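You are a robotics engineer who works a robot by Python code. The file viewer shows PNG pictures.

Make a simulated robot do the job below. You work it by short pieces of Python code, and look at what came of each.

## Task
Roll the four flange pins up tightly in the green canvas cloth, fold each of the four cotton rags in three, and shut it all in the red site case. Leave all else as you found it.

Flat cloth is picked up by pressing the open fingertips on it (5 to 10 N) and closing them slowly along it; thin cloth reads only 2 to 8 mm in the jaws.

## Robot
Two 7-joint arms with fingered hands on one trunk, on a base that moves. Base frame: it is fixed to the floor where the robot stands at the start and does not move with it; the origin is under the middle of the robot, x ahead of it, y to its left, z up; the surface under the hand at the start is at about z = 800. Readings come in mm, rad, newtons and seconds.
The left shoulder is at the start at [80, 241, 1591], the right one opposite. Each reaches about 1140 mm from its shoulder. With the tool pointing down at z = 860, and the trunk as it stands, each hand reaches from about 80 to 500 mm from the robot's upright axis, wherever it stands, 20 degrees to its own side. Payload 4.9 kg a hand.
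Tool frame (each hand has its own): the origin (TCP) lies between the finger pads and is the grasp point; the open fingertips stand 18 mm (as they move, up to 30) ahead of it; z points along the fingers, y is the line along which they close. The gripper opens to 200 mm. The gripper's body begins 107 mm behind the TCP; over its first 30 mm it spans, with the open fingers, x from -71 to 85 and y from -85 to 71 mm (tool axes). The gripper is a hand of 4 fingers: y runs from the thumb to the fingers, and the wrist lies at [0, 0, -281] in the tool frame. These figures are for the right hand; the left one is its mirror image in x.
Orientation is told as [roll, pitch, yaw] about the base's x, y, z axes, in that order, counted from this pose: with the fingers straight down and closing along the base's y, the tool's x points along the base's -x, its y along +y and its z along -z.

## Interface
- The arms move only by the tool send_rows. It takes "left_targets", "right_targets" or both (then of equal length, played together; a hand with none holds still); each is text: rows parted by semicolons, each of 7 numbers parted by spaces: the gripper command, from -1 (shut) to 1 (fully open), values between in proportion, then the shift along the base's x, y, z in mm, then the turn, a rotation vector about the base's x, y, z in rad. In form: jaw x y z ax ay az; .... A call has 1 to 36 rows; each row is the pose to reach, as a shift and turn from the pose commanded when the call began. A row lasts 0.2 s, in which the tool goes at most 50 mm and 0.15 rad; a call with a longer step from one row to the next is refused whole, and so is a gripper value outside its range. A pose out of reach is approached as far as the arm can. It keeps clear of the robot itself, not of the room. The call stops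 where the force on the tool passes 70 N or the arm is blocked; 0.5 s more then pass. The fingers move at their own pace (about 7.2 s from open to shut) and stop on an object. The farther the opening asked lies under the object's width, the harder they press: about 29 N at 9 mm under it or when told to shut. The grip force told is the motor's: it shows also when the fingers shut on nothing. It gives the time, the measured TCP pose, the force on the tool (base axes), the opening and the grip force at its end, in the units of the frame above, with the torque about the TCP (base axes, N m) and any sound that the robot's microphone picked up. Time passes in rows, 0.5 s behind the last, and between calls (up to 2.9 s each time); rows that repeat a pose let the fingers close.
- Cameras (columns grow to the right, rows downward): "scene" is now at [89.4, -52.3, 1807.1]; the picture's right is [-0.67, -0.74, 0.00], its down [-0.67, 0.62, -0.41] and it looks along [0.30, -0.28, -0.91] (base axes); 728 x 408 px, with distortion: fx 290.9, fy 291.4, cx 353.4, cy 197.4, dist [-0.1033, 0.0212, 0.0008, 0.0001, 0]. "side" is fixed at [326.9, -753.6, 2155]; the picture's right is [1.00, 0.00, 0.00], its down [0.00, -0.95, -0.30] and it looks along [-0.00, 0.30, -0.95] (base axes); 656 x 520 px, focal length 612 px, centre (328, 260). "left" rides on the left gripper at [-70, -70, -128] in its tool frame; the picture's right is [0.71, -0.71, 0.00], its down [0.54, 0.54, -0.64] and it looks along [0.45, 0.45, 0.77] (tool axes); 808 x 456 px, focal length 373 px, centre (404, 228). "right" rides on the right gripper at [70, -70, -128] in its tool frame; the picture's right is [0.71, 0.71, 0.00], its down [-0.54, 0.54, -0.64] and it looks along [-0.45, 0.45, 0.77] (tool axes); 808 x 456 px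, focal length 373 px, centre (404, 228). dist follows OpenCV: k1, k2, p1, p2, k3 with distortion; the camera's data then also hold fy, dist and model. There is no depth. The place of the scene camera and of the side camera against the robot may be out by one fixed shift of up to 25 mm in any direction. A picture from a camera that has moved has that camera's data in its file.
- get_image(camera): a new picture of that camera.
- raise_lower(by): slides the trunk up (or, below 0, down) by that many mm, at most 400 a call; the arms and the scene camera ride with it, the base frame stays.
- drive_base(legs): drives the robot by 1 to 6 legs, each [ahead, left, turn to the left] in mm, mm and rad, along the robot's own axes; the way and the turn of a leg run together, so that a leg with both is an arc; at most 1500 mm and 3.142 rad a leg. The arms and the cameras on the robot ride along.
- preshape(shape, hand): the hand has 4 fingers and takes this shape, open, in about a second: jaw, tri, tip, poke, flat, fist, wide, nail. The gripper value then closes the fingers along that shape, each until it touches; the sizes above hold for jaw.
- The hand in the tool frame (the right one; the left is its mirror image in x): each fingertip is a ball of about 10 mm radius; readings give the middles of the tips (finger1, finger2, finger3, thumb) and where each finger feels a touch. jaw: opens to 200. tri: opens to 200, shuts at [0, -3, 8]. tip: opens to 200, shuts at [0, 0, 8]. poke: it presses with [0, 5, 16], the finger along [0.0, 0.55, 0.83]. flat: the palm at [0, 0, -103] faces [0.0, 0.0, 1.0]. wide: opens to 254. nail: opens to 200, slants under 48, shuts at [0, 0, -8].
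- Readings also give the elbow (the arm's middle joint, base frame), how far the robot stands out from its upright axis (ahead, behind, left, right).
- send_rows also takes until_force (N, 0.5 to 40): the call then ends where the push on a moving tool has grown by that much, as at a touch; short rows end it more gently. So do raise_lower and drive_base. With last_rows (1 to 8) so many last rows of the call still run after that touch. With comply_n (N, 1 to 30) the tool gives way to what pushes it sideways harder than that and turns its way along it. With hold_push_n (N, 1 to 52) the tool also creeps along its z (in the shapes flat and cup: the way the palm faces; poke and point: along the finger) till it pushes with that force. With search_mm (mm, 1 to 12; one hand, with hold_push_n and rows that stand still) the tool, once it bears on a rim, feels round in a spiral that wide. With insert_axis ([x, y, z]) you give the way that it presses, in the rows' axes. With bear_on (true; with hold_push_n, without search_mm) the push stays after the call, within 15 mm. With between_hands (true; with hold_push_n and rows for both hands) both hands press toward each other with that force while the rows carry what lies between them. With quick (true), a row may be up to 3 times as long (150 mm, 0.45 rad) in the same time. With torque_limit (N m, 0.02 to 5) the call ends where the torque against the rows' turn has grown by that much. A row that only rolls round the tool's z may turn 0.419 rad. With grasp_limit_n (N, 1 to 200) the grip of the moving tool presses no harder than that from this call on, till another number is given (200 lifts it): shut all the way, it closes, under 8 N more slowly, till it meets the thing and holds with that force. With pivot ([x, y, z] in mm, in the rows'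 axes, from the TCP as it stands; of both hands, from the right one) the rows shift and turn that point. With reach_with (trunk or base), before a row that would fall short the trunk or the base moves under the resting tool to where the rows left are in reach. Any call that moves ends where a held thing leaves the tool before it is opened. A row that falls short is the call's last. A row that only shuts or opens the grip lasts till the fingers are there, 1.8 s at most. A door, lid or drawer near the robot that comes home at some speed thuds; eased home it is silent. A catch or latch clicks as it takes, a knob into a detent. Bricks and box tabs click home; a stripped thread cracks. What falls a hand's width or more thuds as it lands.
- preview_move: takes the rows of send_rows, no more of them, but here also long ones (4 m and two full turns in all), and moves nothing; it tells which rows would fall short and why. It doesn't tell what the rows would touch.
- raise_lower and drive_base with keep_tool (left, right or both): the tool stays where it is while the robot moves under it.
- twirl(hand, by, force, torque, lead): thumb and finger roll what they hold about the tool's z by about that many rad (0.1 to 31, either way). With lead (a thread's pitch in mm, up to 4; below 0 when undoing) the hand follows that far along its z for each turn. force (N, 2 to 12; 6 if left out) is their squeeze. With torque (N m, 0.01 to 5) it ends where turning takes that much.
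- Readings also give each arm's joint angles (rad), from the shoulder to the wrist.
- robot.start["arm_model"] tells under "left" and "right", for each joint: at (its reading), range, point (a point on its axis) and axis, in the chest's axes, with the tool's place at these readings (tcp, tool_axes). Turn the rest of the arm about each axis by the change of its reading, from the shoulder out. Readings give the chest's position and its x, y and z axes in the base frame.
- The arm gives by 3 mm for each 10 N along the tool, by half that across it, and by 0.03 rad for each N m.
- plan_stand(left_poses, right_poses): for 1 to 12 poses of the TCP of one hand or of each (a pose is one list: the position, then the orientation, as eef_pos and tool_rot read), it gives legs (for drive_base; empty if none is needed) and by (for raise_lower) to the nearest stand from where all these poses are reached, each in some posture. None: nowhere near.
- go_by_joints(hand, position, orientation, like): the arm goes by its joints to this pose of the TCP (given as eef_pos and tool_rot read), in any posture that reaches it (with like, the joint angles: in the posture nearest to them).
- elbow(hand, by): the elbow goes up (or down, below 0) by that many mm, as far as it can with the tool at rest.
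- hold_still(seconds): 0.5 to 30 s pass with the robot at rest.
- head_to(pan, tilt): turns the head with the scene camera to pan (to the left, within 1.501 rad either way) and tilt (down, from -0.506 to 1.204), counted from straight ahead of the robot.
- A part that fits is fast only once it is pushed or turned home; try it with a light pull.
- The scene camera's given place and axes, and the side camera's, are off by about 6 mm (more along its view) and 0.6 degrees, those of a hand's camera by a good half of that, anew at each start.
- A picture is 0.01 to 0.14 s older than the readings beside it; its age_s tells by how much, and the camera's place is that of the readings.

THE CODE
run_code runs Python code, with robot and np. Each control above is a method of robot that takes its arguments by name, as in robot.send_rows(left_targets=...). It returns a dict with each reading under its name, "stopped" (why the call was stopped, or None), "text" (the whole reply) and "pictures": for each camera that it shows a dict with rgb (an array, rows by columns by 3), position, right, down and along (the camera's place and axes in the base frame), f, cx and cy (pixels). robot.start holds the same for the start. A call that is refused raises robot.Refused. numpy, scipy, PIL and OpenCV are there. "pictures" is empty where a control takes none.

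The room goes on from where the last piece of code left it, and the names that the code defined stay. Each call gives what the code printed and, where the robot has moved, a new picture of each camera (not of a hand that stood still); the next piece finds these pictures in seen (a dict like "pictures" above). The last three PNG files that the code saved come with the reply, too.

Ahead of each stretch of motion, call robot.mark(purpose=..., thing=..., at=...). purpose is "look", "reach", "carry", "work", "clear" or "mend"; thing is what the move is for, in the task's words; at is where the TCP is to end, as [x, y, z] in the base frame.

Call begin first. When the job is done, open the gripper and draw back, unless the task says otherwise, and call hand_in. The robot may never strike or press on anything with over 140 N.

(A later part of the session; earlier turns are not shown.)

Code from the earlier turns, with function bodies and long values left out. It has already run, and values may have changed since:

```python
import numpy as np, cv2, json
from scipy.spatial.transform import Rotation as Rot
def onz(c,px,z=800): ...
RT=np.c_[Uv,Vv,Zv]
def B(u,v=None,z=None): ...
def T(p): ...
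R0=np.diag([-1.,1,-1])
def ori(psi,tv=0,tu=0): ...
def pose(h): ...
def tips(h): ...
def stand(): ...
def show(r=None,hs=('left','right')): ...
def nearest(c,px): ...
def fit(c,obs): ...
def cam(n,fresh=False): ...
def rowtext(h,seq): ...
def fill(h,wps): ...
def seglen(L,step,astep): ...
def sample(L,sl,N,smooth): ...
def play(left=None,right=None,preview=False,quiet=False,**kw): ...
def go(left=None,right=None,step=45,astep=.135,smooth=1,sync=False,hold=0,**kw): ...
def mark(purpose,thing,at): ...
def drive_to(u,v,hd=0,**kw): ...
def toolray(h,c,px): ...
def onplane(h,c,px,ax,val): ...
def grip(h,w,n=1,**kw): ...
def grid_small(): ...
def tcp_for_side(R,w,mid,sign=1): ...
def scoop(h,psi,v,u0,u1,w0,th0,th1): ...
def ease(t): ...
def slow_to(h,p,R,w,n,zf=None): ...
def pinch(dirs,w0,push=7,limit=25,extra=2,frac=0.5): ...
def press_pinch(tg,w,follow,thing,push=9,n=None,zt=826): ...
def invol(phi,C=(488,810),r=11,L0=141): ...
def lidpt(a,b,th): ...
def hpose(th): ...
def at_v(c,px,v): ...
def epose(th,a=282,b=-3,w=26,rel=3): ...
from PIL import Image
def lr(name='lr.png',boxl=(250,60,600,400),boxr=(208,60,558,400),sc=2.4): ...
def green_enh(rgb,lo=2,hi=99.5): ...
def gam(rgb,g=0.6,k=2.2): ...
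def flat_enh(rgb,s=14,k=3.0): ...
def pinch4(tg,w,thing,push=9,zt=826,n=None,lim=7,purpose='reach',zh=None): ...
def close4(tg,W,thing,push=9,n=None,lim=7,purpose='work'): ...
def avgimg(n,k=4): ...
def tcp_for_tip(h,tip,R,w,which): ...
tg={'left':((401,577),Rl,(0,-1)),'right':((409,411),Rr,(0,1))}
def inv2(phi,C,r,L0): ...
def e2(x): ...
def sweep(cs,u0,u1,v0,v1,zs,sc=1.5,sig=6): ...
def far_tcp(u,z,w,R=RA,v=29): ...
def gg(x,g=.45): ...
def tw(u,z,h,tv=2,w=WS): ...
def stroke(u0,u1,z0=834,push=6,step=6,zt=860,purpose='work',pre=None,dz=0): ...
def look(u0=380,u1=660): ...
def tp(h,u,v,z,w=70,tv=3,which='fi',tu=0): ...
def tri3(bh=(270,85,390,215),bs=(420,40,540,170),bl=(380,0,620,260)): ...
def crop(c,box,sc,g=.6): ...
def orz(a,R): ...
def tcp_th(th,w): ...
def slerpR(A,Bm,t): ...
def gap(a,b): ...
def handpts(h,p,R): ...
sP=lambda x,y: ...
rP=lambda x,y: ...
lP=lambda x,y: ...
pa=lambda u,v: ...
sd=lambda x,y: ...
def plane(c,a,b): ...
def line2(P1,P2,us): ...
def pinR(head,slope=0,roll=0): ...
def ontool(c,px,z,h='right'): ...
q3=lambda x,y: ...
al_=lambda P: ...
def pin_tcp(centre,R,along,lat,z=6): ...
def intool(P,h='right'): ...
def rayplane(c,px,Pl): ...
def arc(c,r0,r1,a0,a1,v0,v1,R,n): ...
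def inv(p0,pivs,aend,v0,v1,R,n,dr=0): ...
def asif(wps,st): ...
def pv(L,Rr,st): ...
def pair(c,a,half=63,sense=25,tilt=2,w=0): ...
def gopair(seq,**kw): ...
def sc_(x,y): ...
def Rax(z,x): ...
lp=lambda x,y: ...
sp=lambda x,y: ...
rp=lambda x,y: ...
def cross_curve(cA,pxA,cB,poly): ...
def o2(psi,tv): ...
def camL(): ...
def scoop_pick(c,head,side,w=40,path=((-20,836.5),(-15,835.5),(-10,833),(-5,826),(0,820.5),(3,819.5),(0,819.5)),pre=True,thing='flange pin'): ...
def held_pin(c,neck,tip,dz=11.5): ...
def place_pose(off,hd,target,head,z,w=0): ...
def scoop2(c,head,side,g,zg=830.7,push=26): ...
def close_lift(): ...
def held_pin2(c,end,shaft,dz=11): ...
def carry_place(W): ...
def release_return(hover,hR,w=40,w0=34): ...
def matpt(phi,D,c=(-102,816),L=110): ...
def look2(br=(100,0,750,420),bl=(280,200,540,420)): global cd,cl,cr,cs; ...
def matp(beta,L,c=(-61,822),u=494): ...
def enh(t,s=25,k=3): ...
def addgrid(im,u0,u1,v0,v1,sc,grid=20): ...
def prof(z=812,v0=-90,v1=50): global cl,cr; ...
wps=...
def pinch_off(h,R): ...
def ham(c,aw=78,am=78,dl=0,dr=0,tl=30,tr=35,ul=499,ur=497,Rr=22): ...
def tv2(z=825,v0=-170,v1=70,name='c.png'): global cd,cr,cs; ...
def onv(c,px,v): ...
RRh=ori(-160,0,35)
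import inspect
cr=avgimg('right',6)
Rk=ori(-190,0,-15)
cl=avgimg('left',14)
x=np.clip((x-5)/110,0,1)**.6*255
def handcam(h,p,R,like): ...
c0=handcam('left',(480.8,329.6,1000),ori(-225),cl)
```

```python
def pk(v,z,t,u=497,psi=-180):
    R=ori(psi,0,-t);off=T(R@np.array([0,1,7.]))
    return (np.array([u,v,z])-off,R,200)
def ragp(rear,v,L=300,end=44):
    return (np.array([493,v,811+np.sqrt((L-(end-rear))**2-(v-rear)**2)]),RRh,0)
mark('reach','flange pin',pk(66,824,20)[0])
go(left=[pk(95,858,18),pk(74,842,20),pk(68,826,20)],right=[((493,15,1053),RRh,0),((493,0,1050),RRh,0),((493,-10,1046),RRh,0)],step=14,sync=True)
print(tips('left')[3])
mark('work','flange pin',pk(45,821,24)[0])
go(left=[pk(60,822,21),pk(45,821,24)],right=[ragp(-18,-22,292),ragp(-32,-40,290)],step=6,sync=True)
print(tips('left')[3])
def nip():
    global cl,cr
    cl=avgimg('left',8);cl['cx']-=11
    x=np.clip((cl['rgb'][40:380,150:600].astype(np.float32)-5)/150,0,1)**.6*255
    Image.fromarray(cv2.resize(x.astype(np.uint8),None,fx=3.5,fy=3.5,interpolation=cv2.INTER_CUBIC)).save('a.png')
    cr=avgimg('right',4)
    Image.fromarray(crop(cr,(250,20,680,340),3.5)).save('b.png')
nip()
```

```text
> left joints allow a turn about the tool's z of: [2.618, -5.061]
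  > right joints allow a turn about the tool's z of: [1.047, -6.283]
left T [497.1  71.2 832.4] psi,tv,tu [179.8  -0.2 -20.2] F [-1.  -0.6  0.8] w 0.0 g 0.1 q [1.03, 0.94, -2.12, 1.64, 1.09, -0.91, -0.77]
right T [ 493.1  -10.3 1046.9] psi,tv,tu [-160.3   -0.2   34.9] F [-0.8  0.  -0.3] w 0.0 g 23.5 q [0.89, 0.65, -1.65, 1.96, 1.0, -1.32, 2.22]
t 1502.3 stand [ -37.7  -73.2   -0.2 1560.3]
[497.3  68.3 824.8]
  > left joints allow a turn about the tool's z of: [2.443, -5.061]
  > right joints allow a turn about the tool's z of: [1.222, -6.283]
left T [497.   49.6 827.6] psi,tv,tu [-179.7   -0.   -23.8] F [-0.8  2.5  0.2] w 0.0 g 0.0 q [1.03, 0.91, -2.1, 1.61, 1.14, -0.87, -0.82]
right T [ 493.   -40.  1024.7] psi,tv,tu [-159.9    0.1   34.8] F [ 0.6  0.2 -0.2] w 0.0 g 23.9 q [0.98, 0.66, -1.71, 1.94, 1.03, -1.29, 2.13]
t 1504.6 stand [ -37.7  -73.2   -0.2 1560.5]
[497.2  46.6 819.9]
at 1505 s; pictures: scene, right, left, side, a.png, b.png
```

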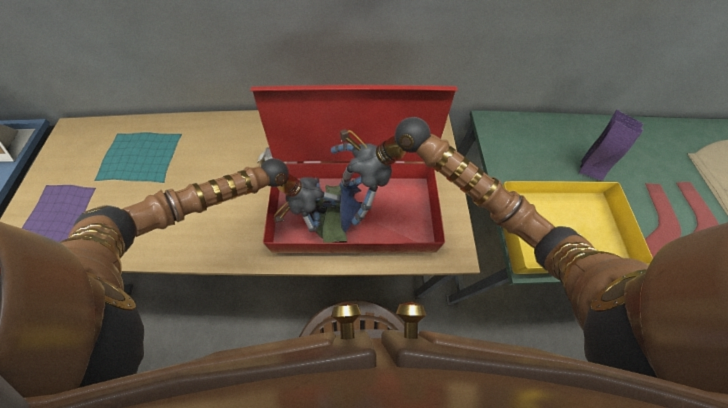

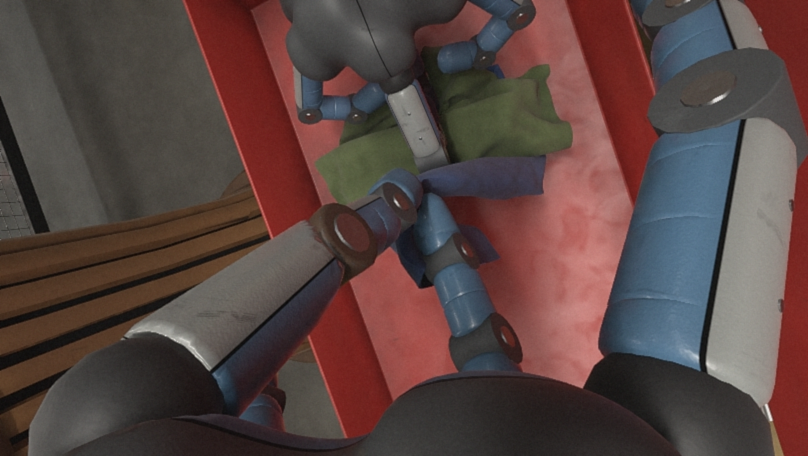

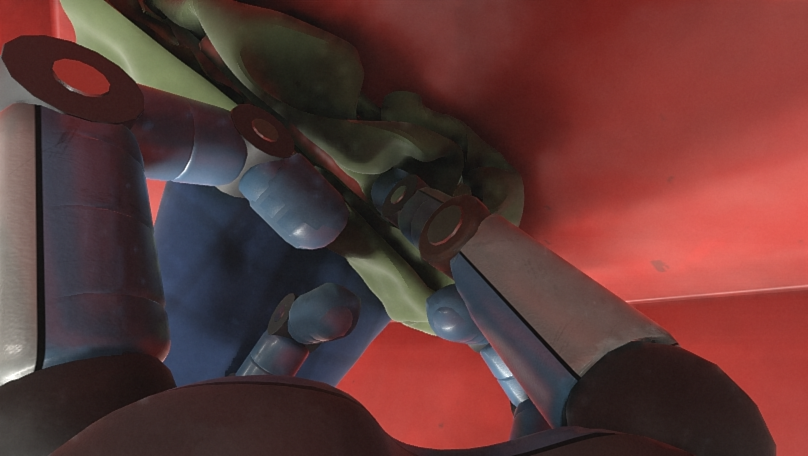

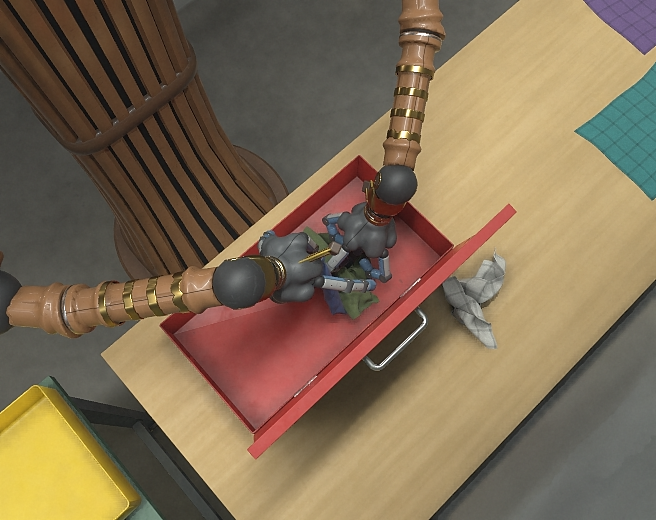

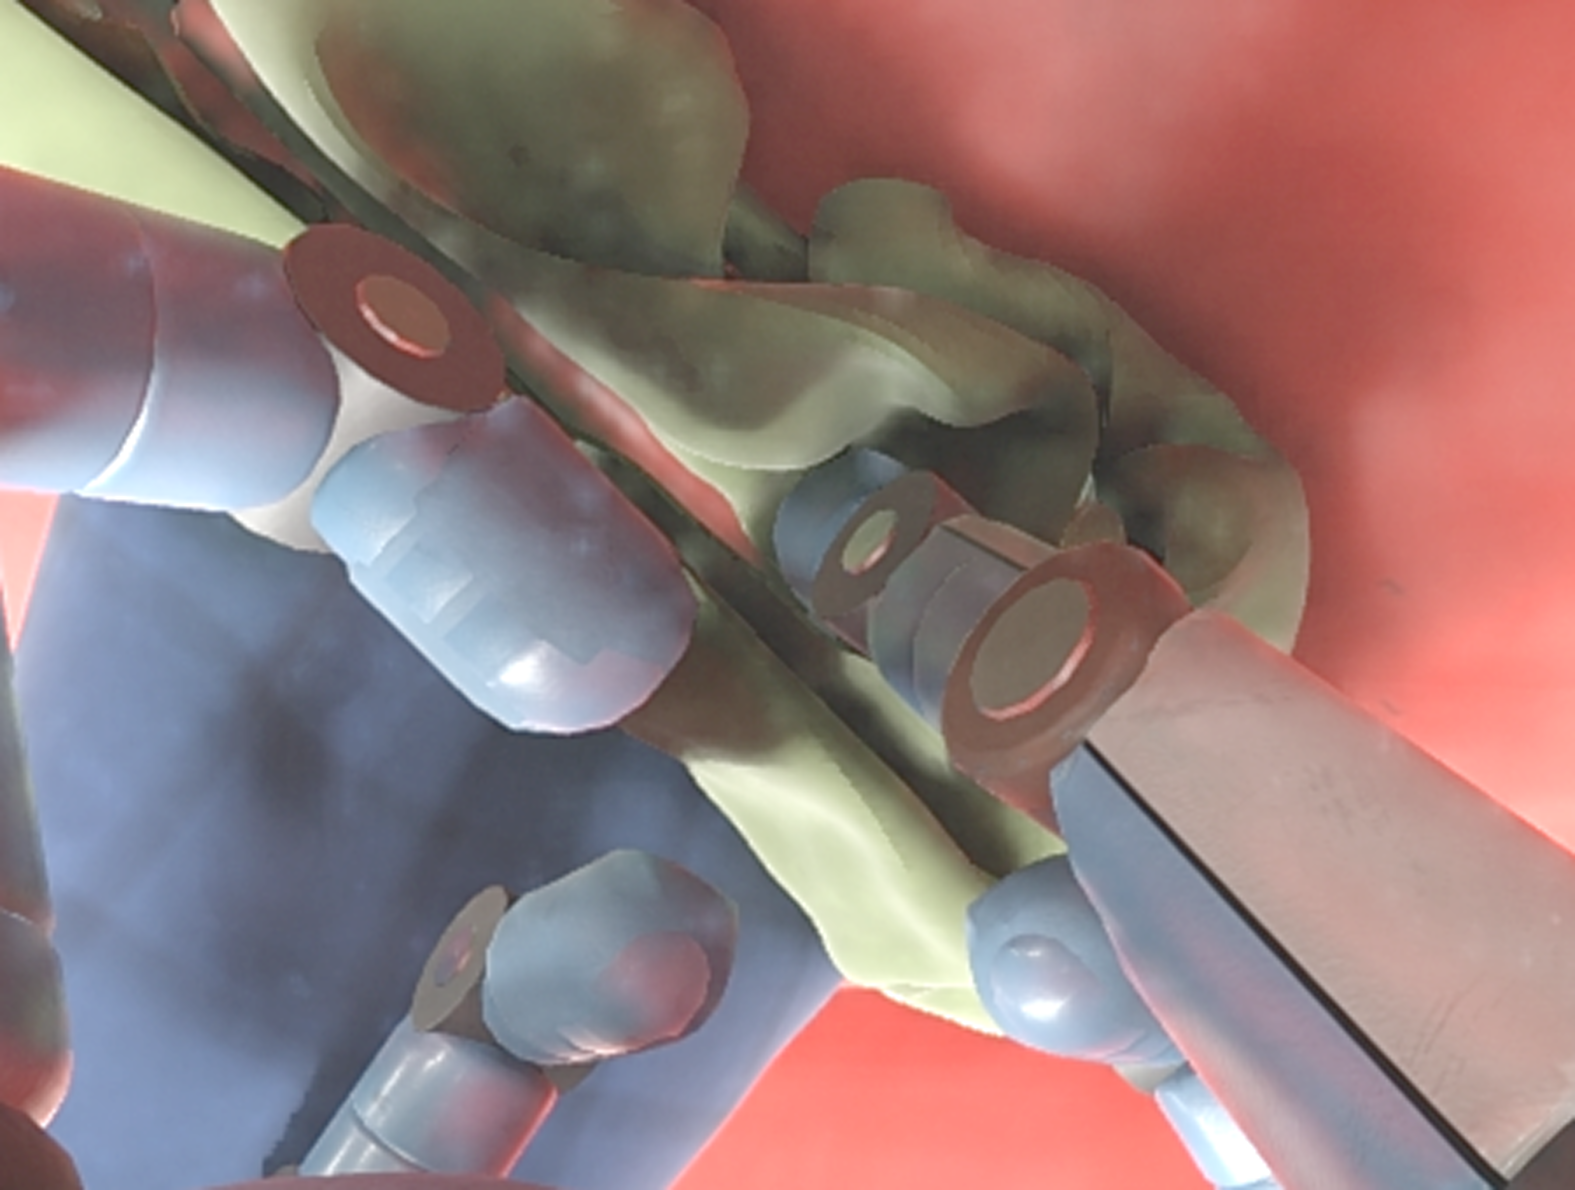

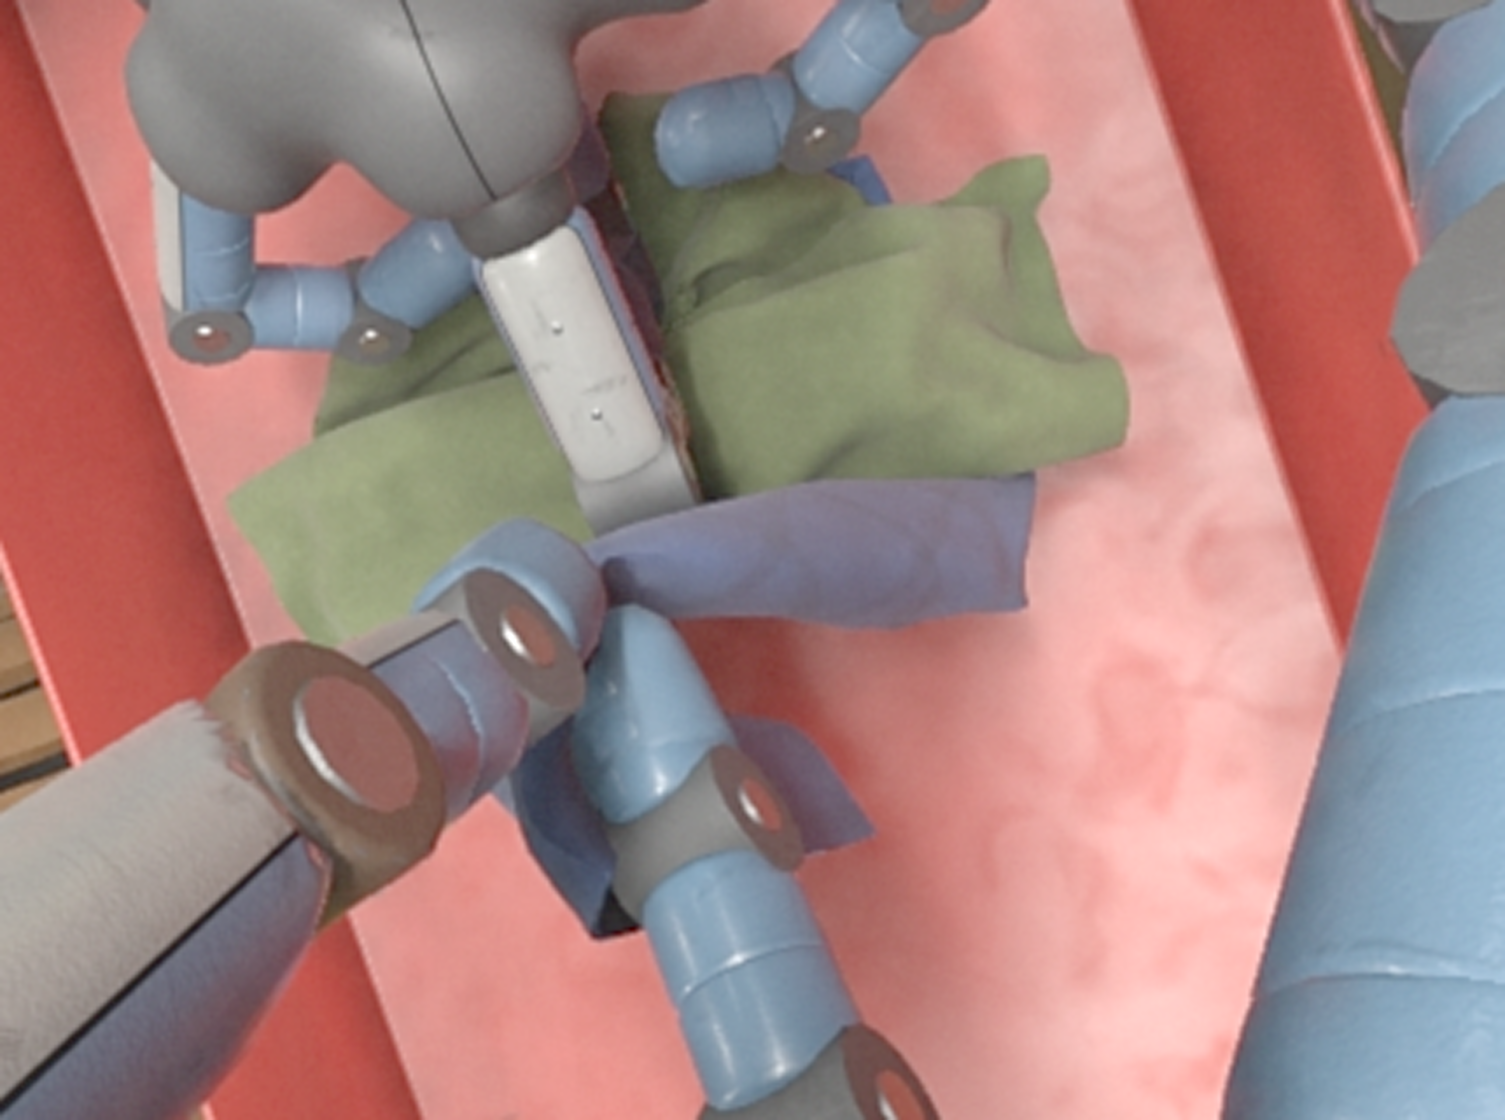

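```python
mark('mend','canvas tail',pk(80,820,20)[0])
go(left=[pk(48,817.5,24),pk(56,817,22),pk(80,817,19)],step=6)
print(tips('left')[3])
mark('reach','flange pin',pk(55,845,20)[0])
go(left=[pk(80,835,19),pk(70,846,20),pk(58,846,21)],step=12)
nip()
```

```text
  > left joints allow a turn about the tool's z of: [2.618, -5.061]
left T [496.6  81.5 823.4] psi,tv,tu [179.8  -0.  -19.5] F [-1.2 -1.9  2.1] w 0.0 g 0.1 q [1.04, 0.94, -2.12, 1.62, 1.1, -0.91, -0.79]
t 1507.5 stand [ -37.7  -73.2   -0.2 1560.5]
[496.4  78.3 816.9]
  > left joints allow a turn about the tool's z of: [2.618, -5.061]
left T [497.7  62.5 852.2] psi,tv,tu [-179.8   -0.1  -20.6] F [-0.6 -0.7  0.5] w 0.0 g 0.1 q [1.03, 0.96, -2.1, 1.68, 1.1, -0.93, -0.73]
t 1509.0 stand [ -37.7  -73.2   -0.2 1560.9]
at 1509 s; pictures: scene, left, side, a.png, b.png
```

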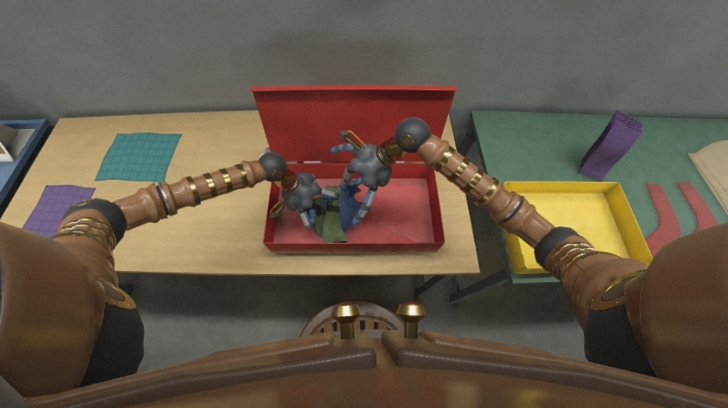

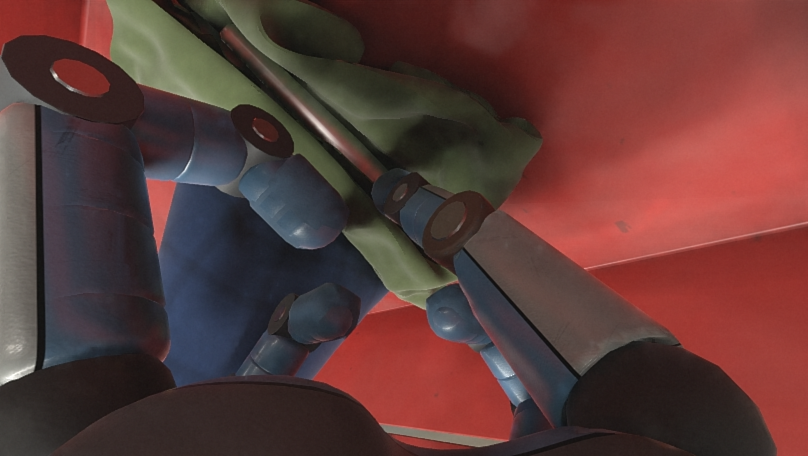

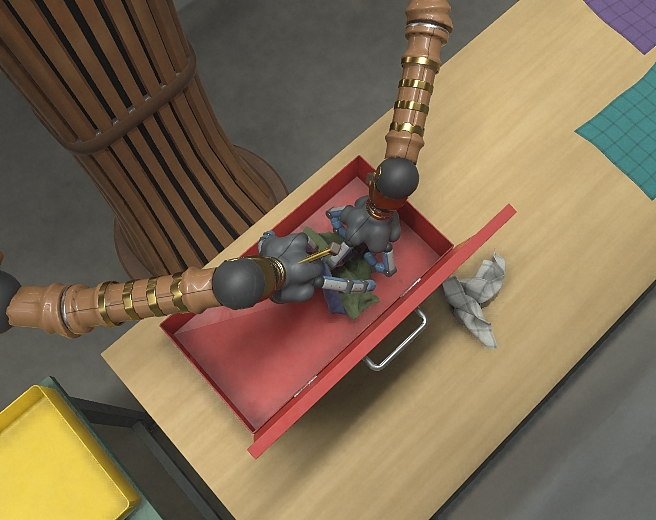

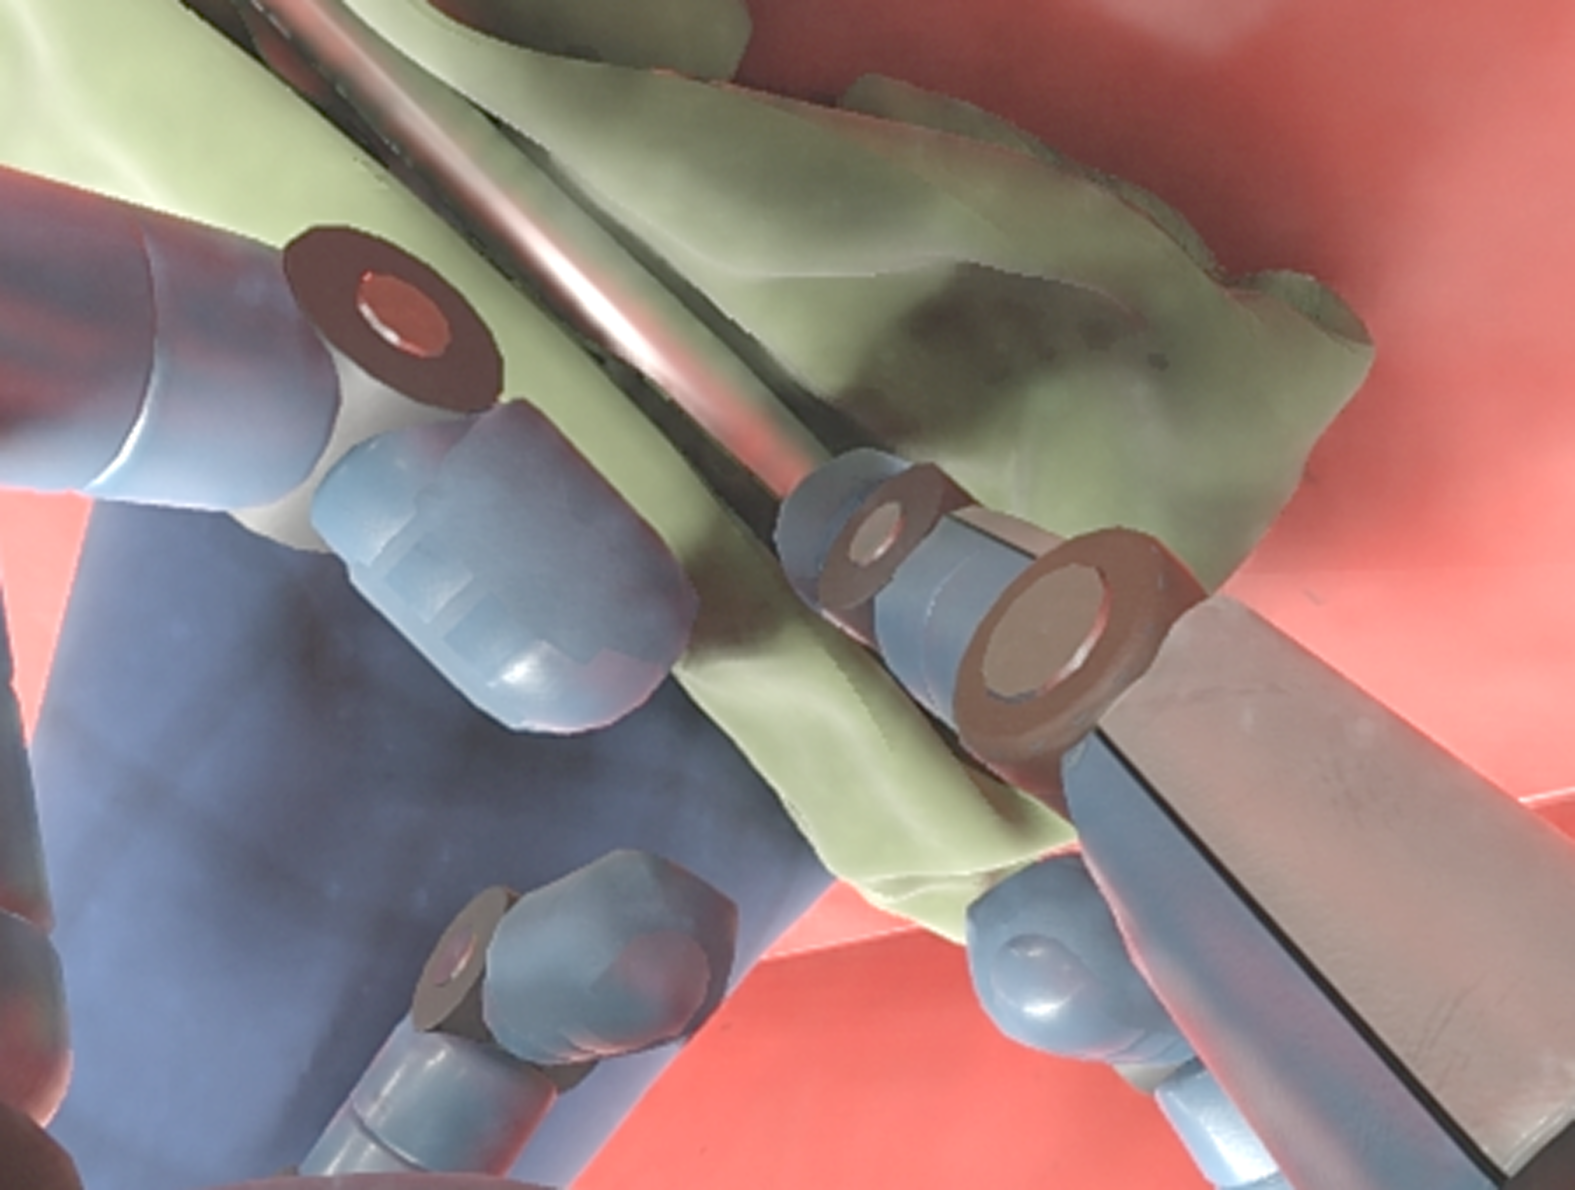

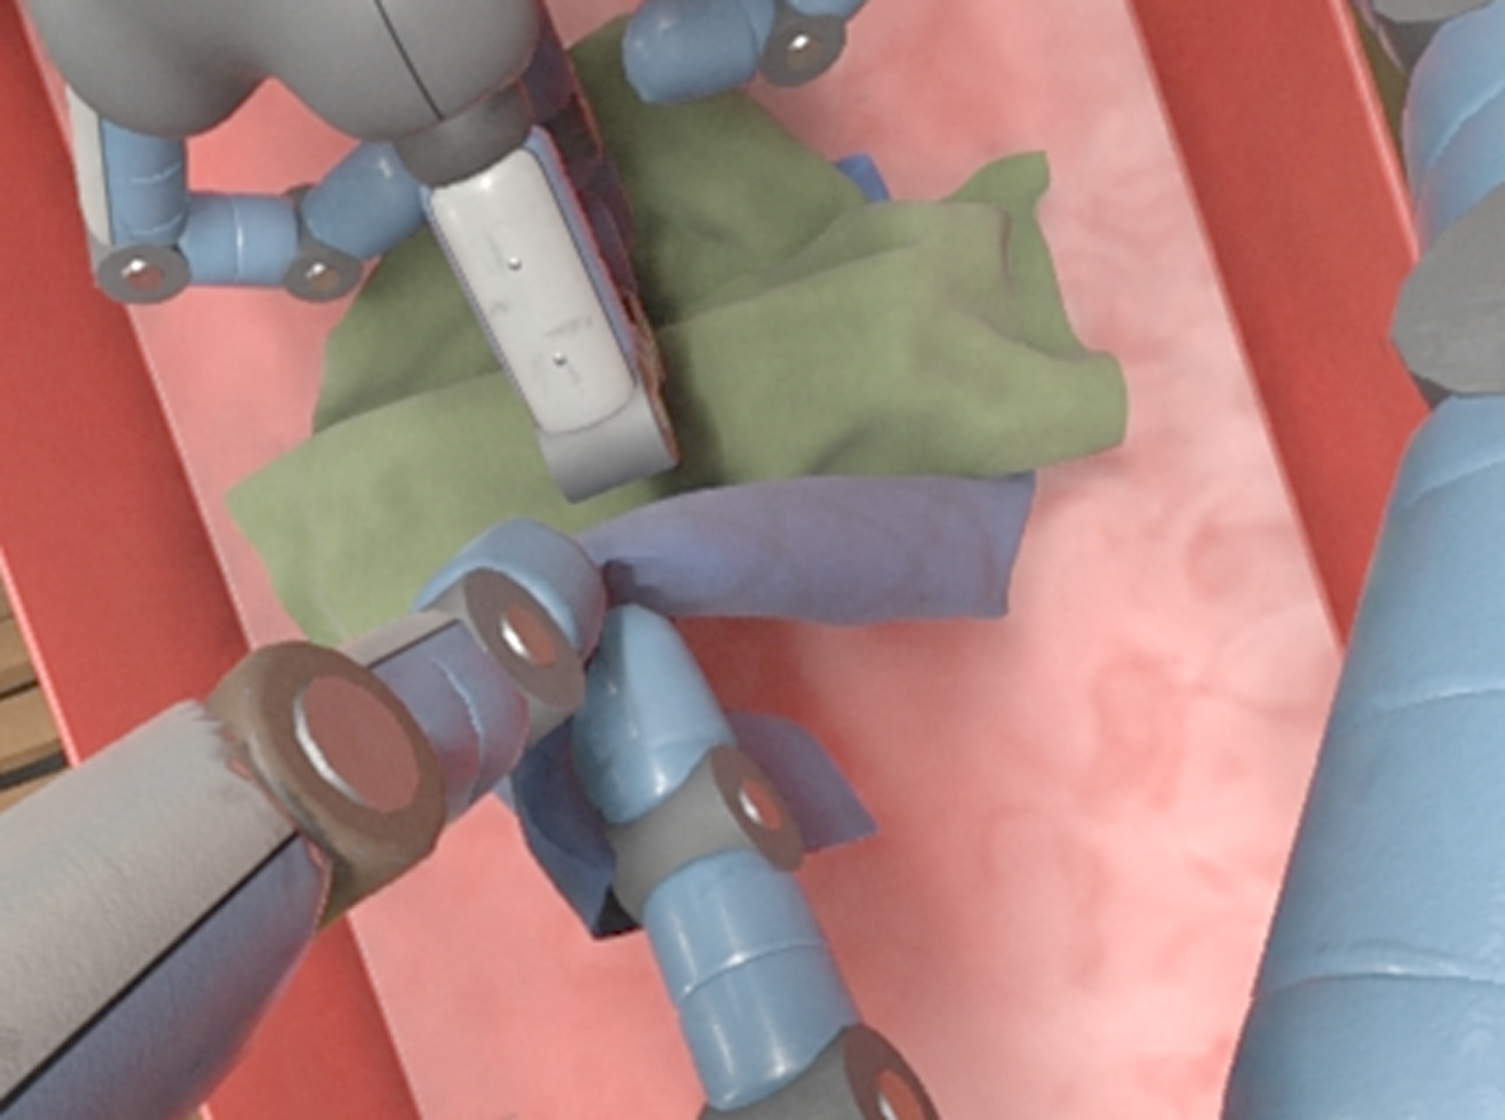

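```python
f=lambda x,y:(150+x/3.5,40+y/3.5)
for a,b in [((380,160),(440,85)),((590,335),(640,250)),((770,490),(830,440))]:
    m=f((a[0]+b[0])/2,(a[1]+b[1])/2)
    print([T(onz(cl,m,z)).round(1) for z in (814,817,820)], np.linalg.norm(onz(cl,f(*a),817)-onz(cl,f(*b),817)))
print('roll lower edge',[[T(onz(cl,f(*p),z)).round(0) for z in (825,832)] for p in [(400,175),(620,395),(800,590)]])
print('roll top edge',[[T(onz(cl,f(*p),z)).round(0) for z in (840,850)] for p in [(680,680),(830,870)]])
print(T(cl['position']))
tv2(830,-90,130)
```

```text
[array([426.,  37., 814.]), array([426.,  40., 817.]), array([426.,  43., 820.])] 17.045122968239323
[array([459. ,  37.6, 814. ]), array([458.3,  40.6, 817. ]), array([457.5,  43.6, 820. ])] 19.16560479933388
[array([496.9,  35. , 814. ]), array([495.3,  38.1, 817. ]), array([493.8,  41.2, 820. ])] 16.648722479526064
roll lower edge [[array([429.,  40., 825.]), array([429.,  48., 832.])], [array([467.,  34., 825.]), array([465.,  42., 832.])], [array([510.,  25., 825.]), array([506.,  33., 832.])]]
roll top edge [[array([505.,   6., 840.]), array([498.,  21., 850.])], [array([562., -19., 840.]), array([550.,  -1., 850.])]]
[426.7 171.6 947.6]
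[ 535.  -40. 1181.]
at 1509 s; pictures: c.png
```

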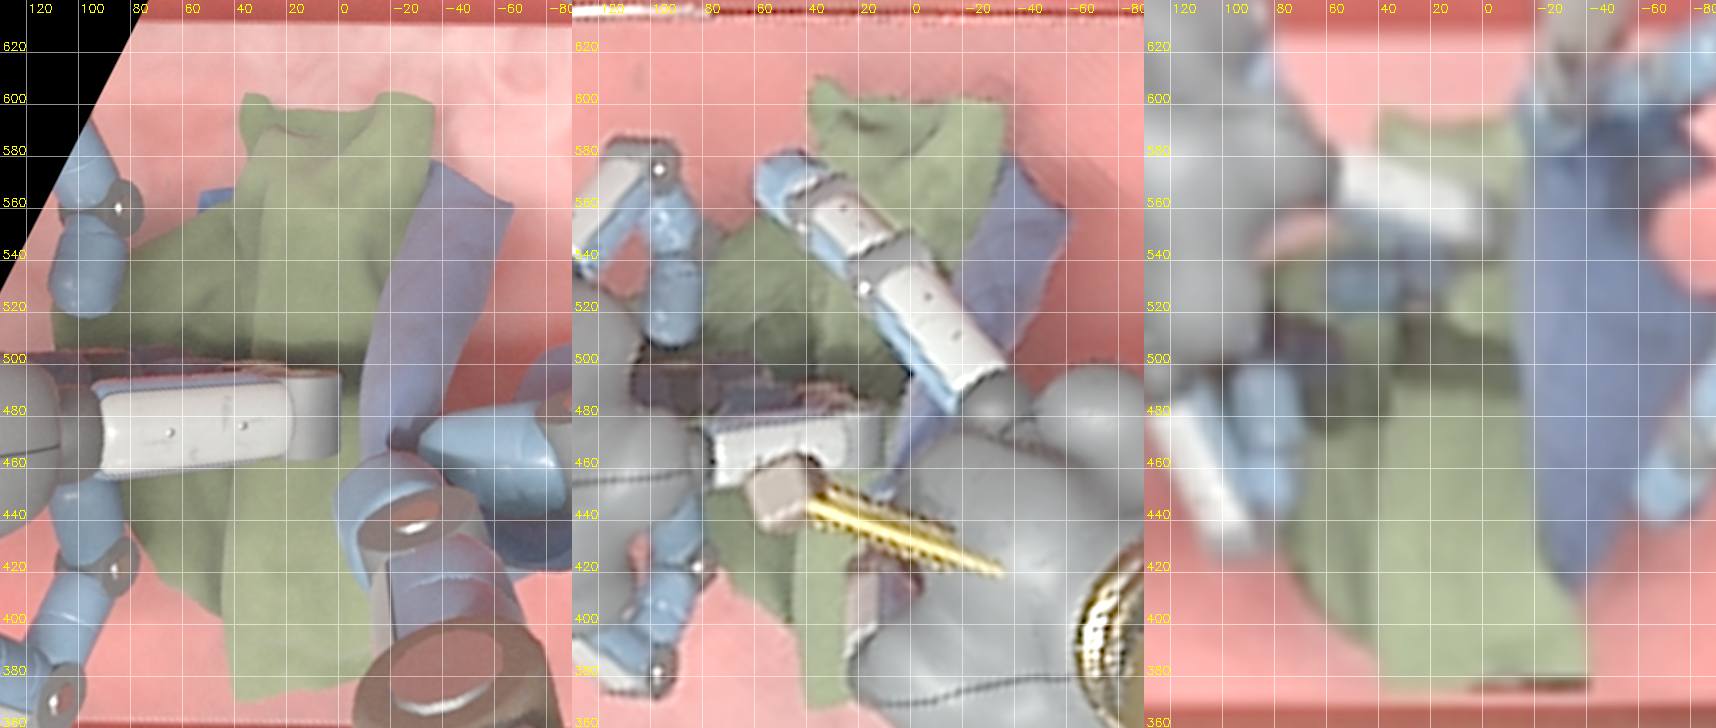

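```python
def ontoolx(c,h,px,x):
    p,R=pose(h);o=R.T@(np.array(c['position'])-p);d=R.T@(onz(c,px,700)-np.array(c['position']));return o+d*(x-o[0])/d[0]
print([ontoolx(cl,'left',px,-12).round(0) for px in [(400,192),(450,218)]])
mark('work','flange pin',pk(10,819.5,30)[0])
go(left=[pk(53,836,21),pk(50,824,22),pk(44,820.5,23),pk(28,820,26),pk(10,820,30)],right=[ragp(-32,-42,290),ragp(-34,-46,290),ragp(-38,-52,290),ragp(-52,-66,290),ragp(-68,-82,290)],step=7,sync=True)
print(tips('left')[3])
nip()
```

```text
[array([-12., -14., -11.]), array([-12., -33., -44.])]
  > left_touch: [-, -, -, [-2.7, 5.1, 13.5]]
  > left joints allow a turn about the tool's z of: [2.094, -5.061]
  > right joints allow a turn about the tool's z of: [1.222, -6.283]
left T [496.6  14.1 825.4] psi,tv,tu [-179.9    0.1  -30. ] F [0.  1.8 0.9] w 0.0 g 0.0 q [1.03, 0.86, -2.08, 1.57, 1.23, -0.82, -0.92]
right T [492.4 -82.  988.6] psi,tv,tu [-159.9    0.2   35.2] F [-0.3  1.3 -0.1] w 0.0 g 24.0 q [1.12, 0.66, -1.8, 1.9, 1.06, -1.24, 2.01]
t 1511.9 stand [ -37.7  -73.2   -0.2 1560.1]
[496.1  11.4 817.2]
at 1513 s; pictures: scene, right, left, side, a.png, b.png
```

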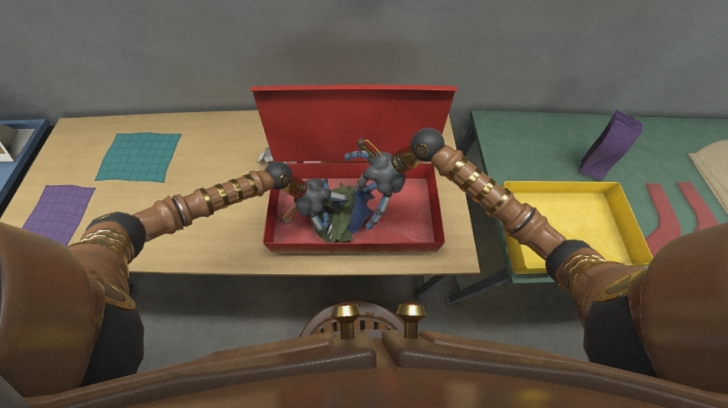

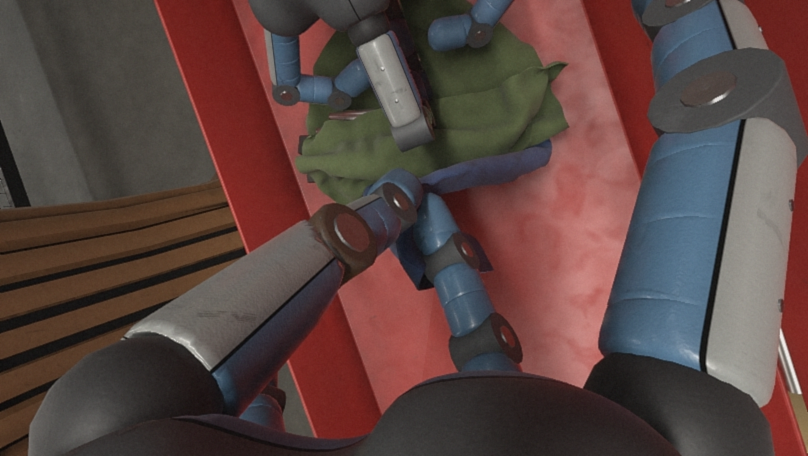

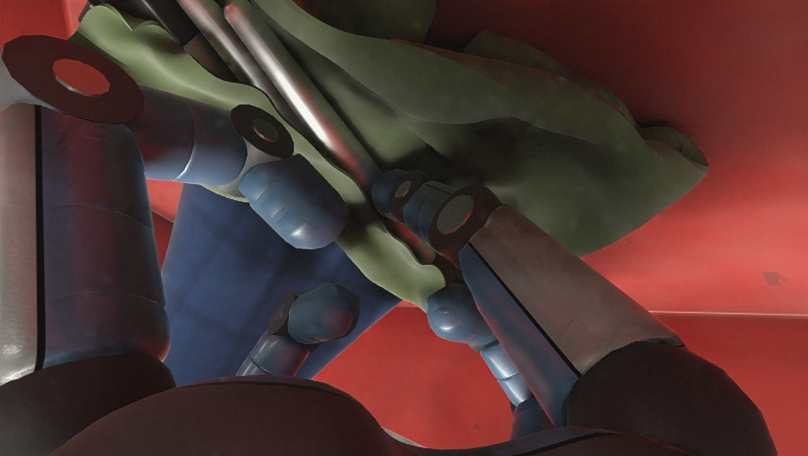

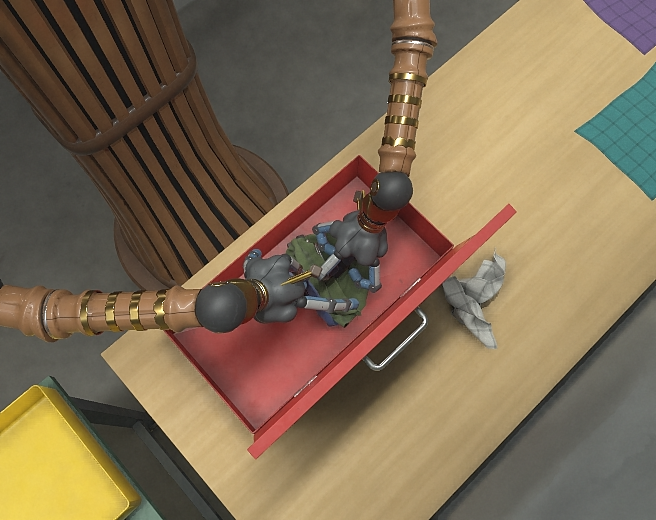

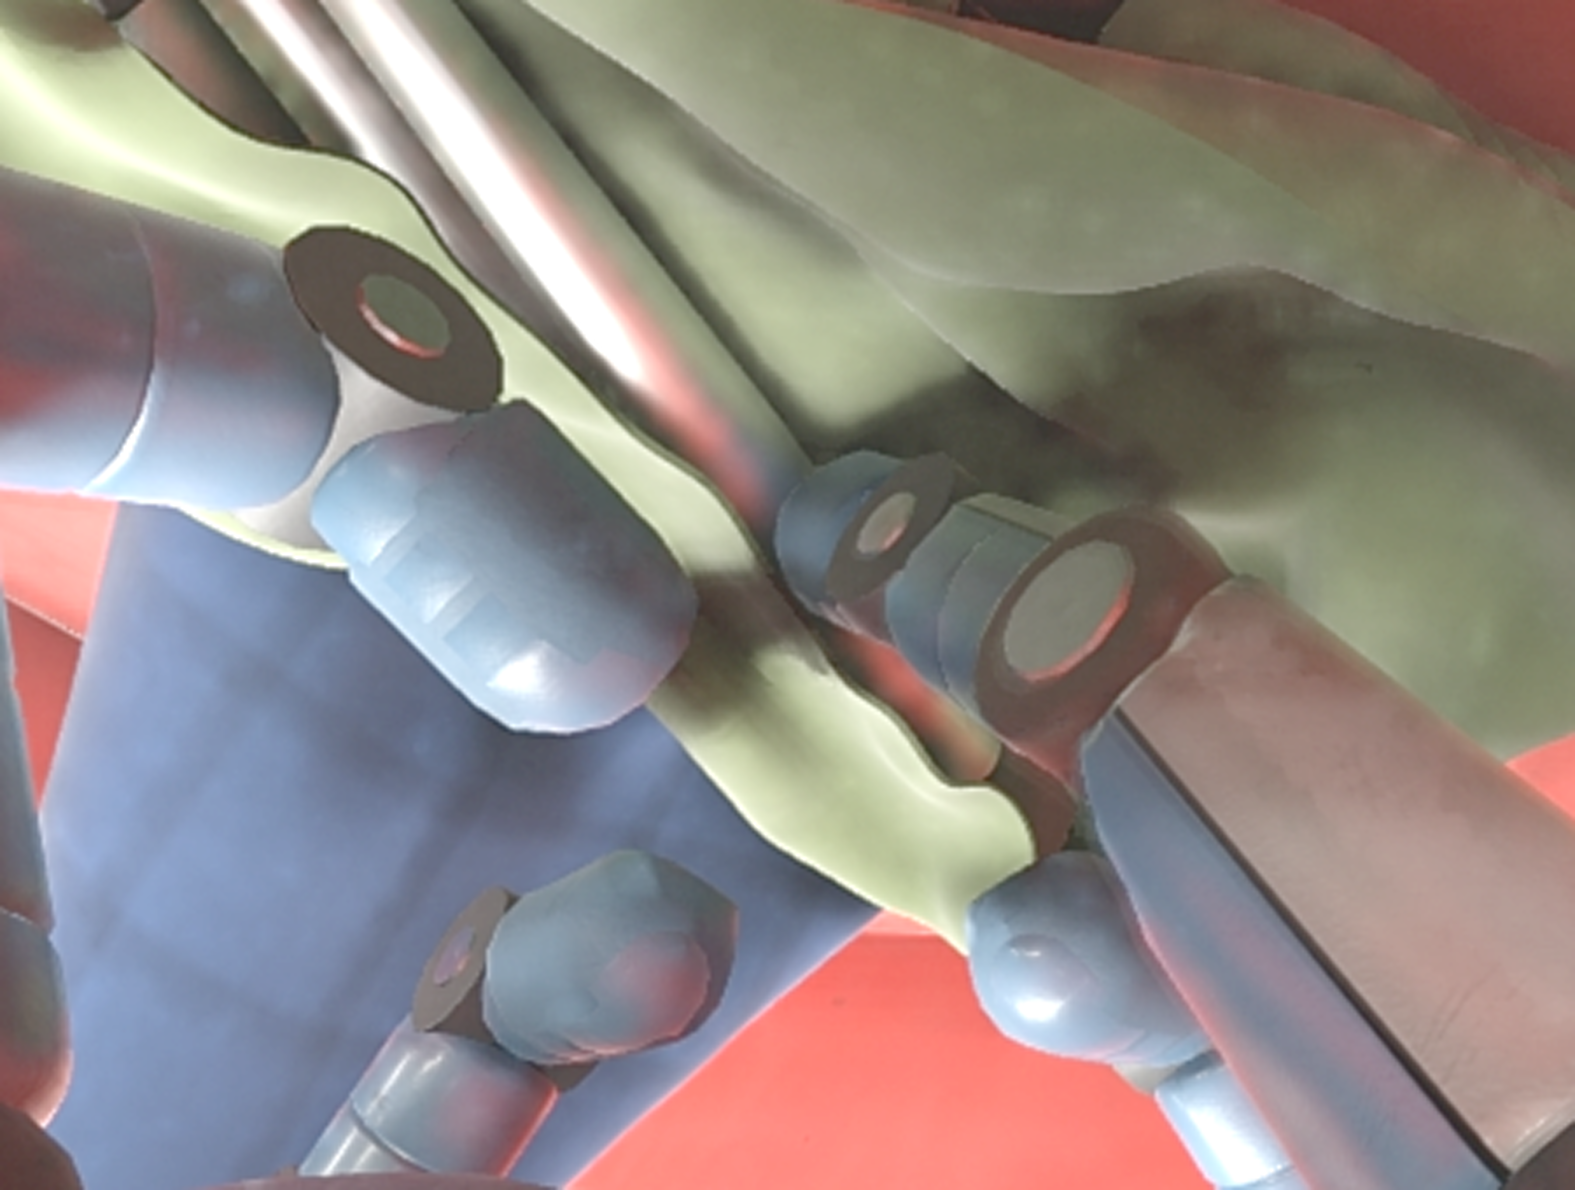

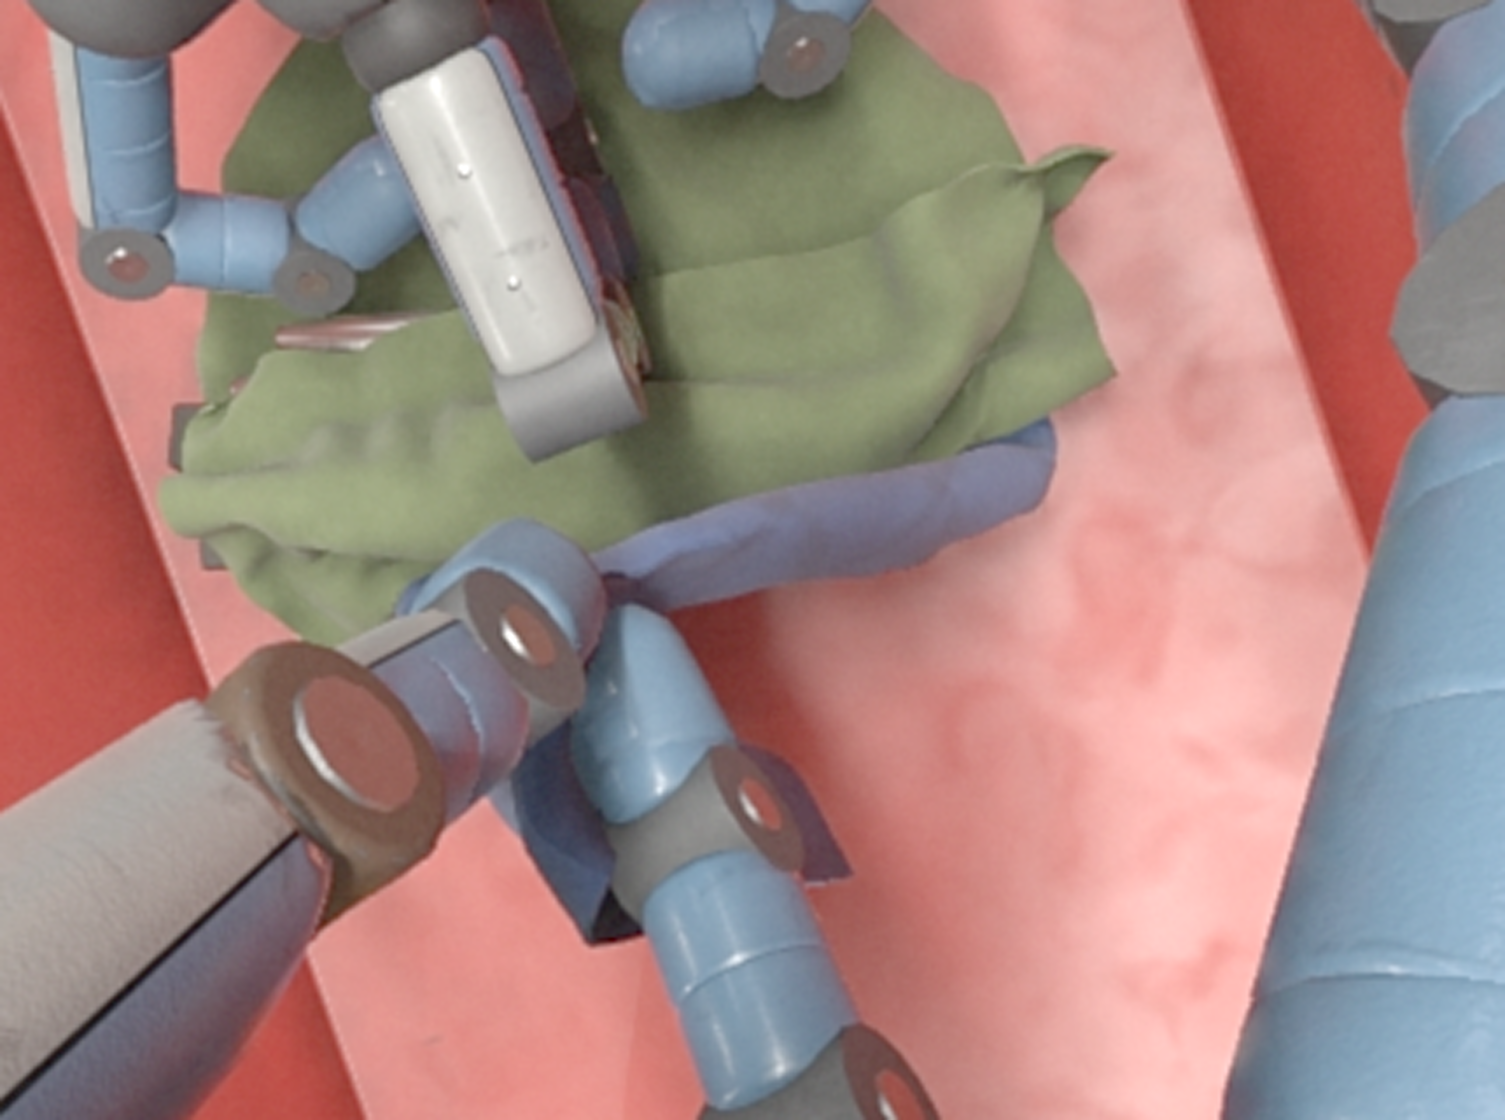

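```python
eul=lambda R:Rot.from_matrix(RT.T@R@R0).as_euler('zyx',degrees=True).round(0)
for n in ['RLh','RRh','Ra','Rb']:print(n,eul(globals()[n]))
try:print(tg)
except:pass
print(wps)
tv2(825,-100,130)
Image.fromarray(cv2.resize(gg(cl['rgb'],.55),None,fx=2.2,fy=2.2,interpolation=cv2.INTER_CUBIC)).save('a.png')
```

```text
RLh [-152.   -0.  -30.]
RRh [-160.   -0.   35.]
Ra [-148.    0.   -0.]
Rb [-148.    0.   -0.]
{'left': ((401, 577), array([[ 0.9, -0.4,  0. ],
       [-0.4, -0.9,  0. ],
       [ 0. ,  0. , -1. ]]), (0, -1)), 'right': ((409, 411), array([[-0.4,  0.9,  0. ],
       [ 0.9,  0.4,  0. ],
       [ 0. ,  0. , -1. ]]), (0, 1))}
[(array([492.2, 110.6, 955. ]), array([[ 0.5, -0.9,  0. ],
       [-0.9, -0.5, -0. ],
       [ 0. , -0. , -1. ]])), (array([480., 100., 955.]), array([[ 0.7, -0.7,  0. ],
       [-0.7, -0.7,  0. ],
       [ 0. ,  0. , -1. ]])), (array([488.,  80., 945.]), array([[ 1. , -0.3,  0. ],
       [-0.3, -1. ,  0. ],
       [ 0. ,  0. , -1. ]])), (array([493.,  67., 905.]), array([[ 1. , -0.3,  0. ],
       [-0.3, -1. ,  0. ],
       [ 0. ,  0. , -1. ]])), (array([493.,  67., 850.]), array([[ 1. , -0.3,  0. ],
       [-0.3, -1. ,  0. ],
       [ 0. ,  0. , -1. ]]))]
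[ 534.  -82. 1145.]
at 1513 s; pictures: c.png, a.png
```

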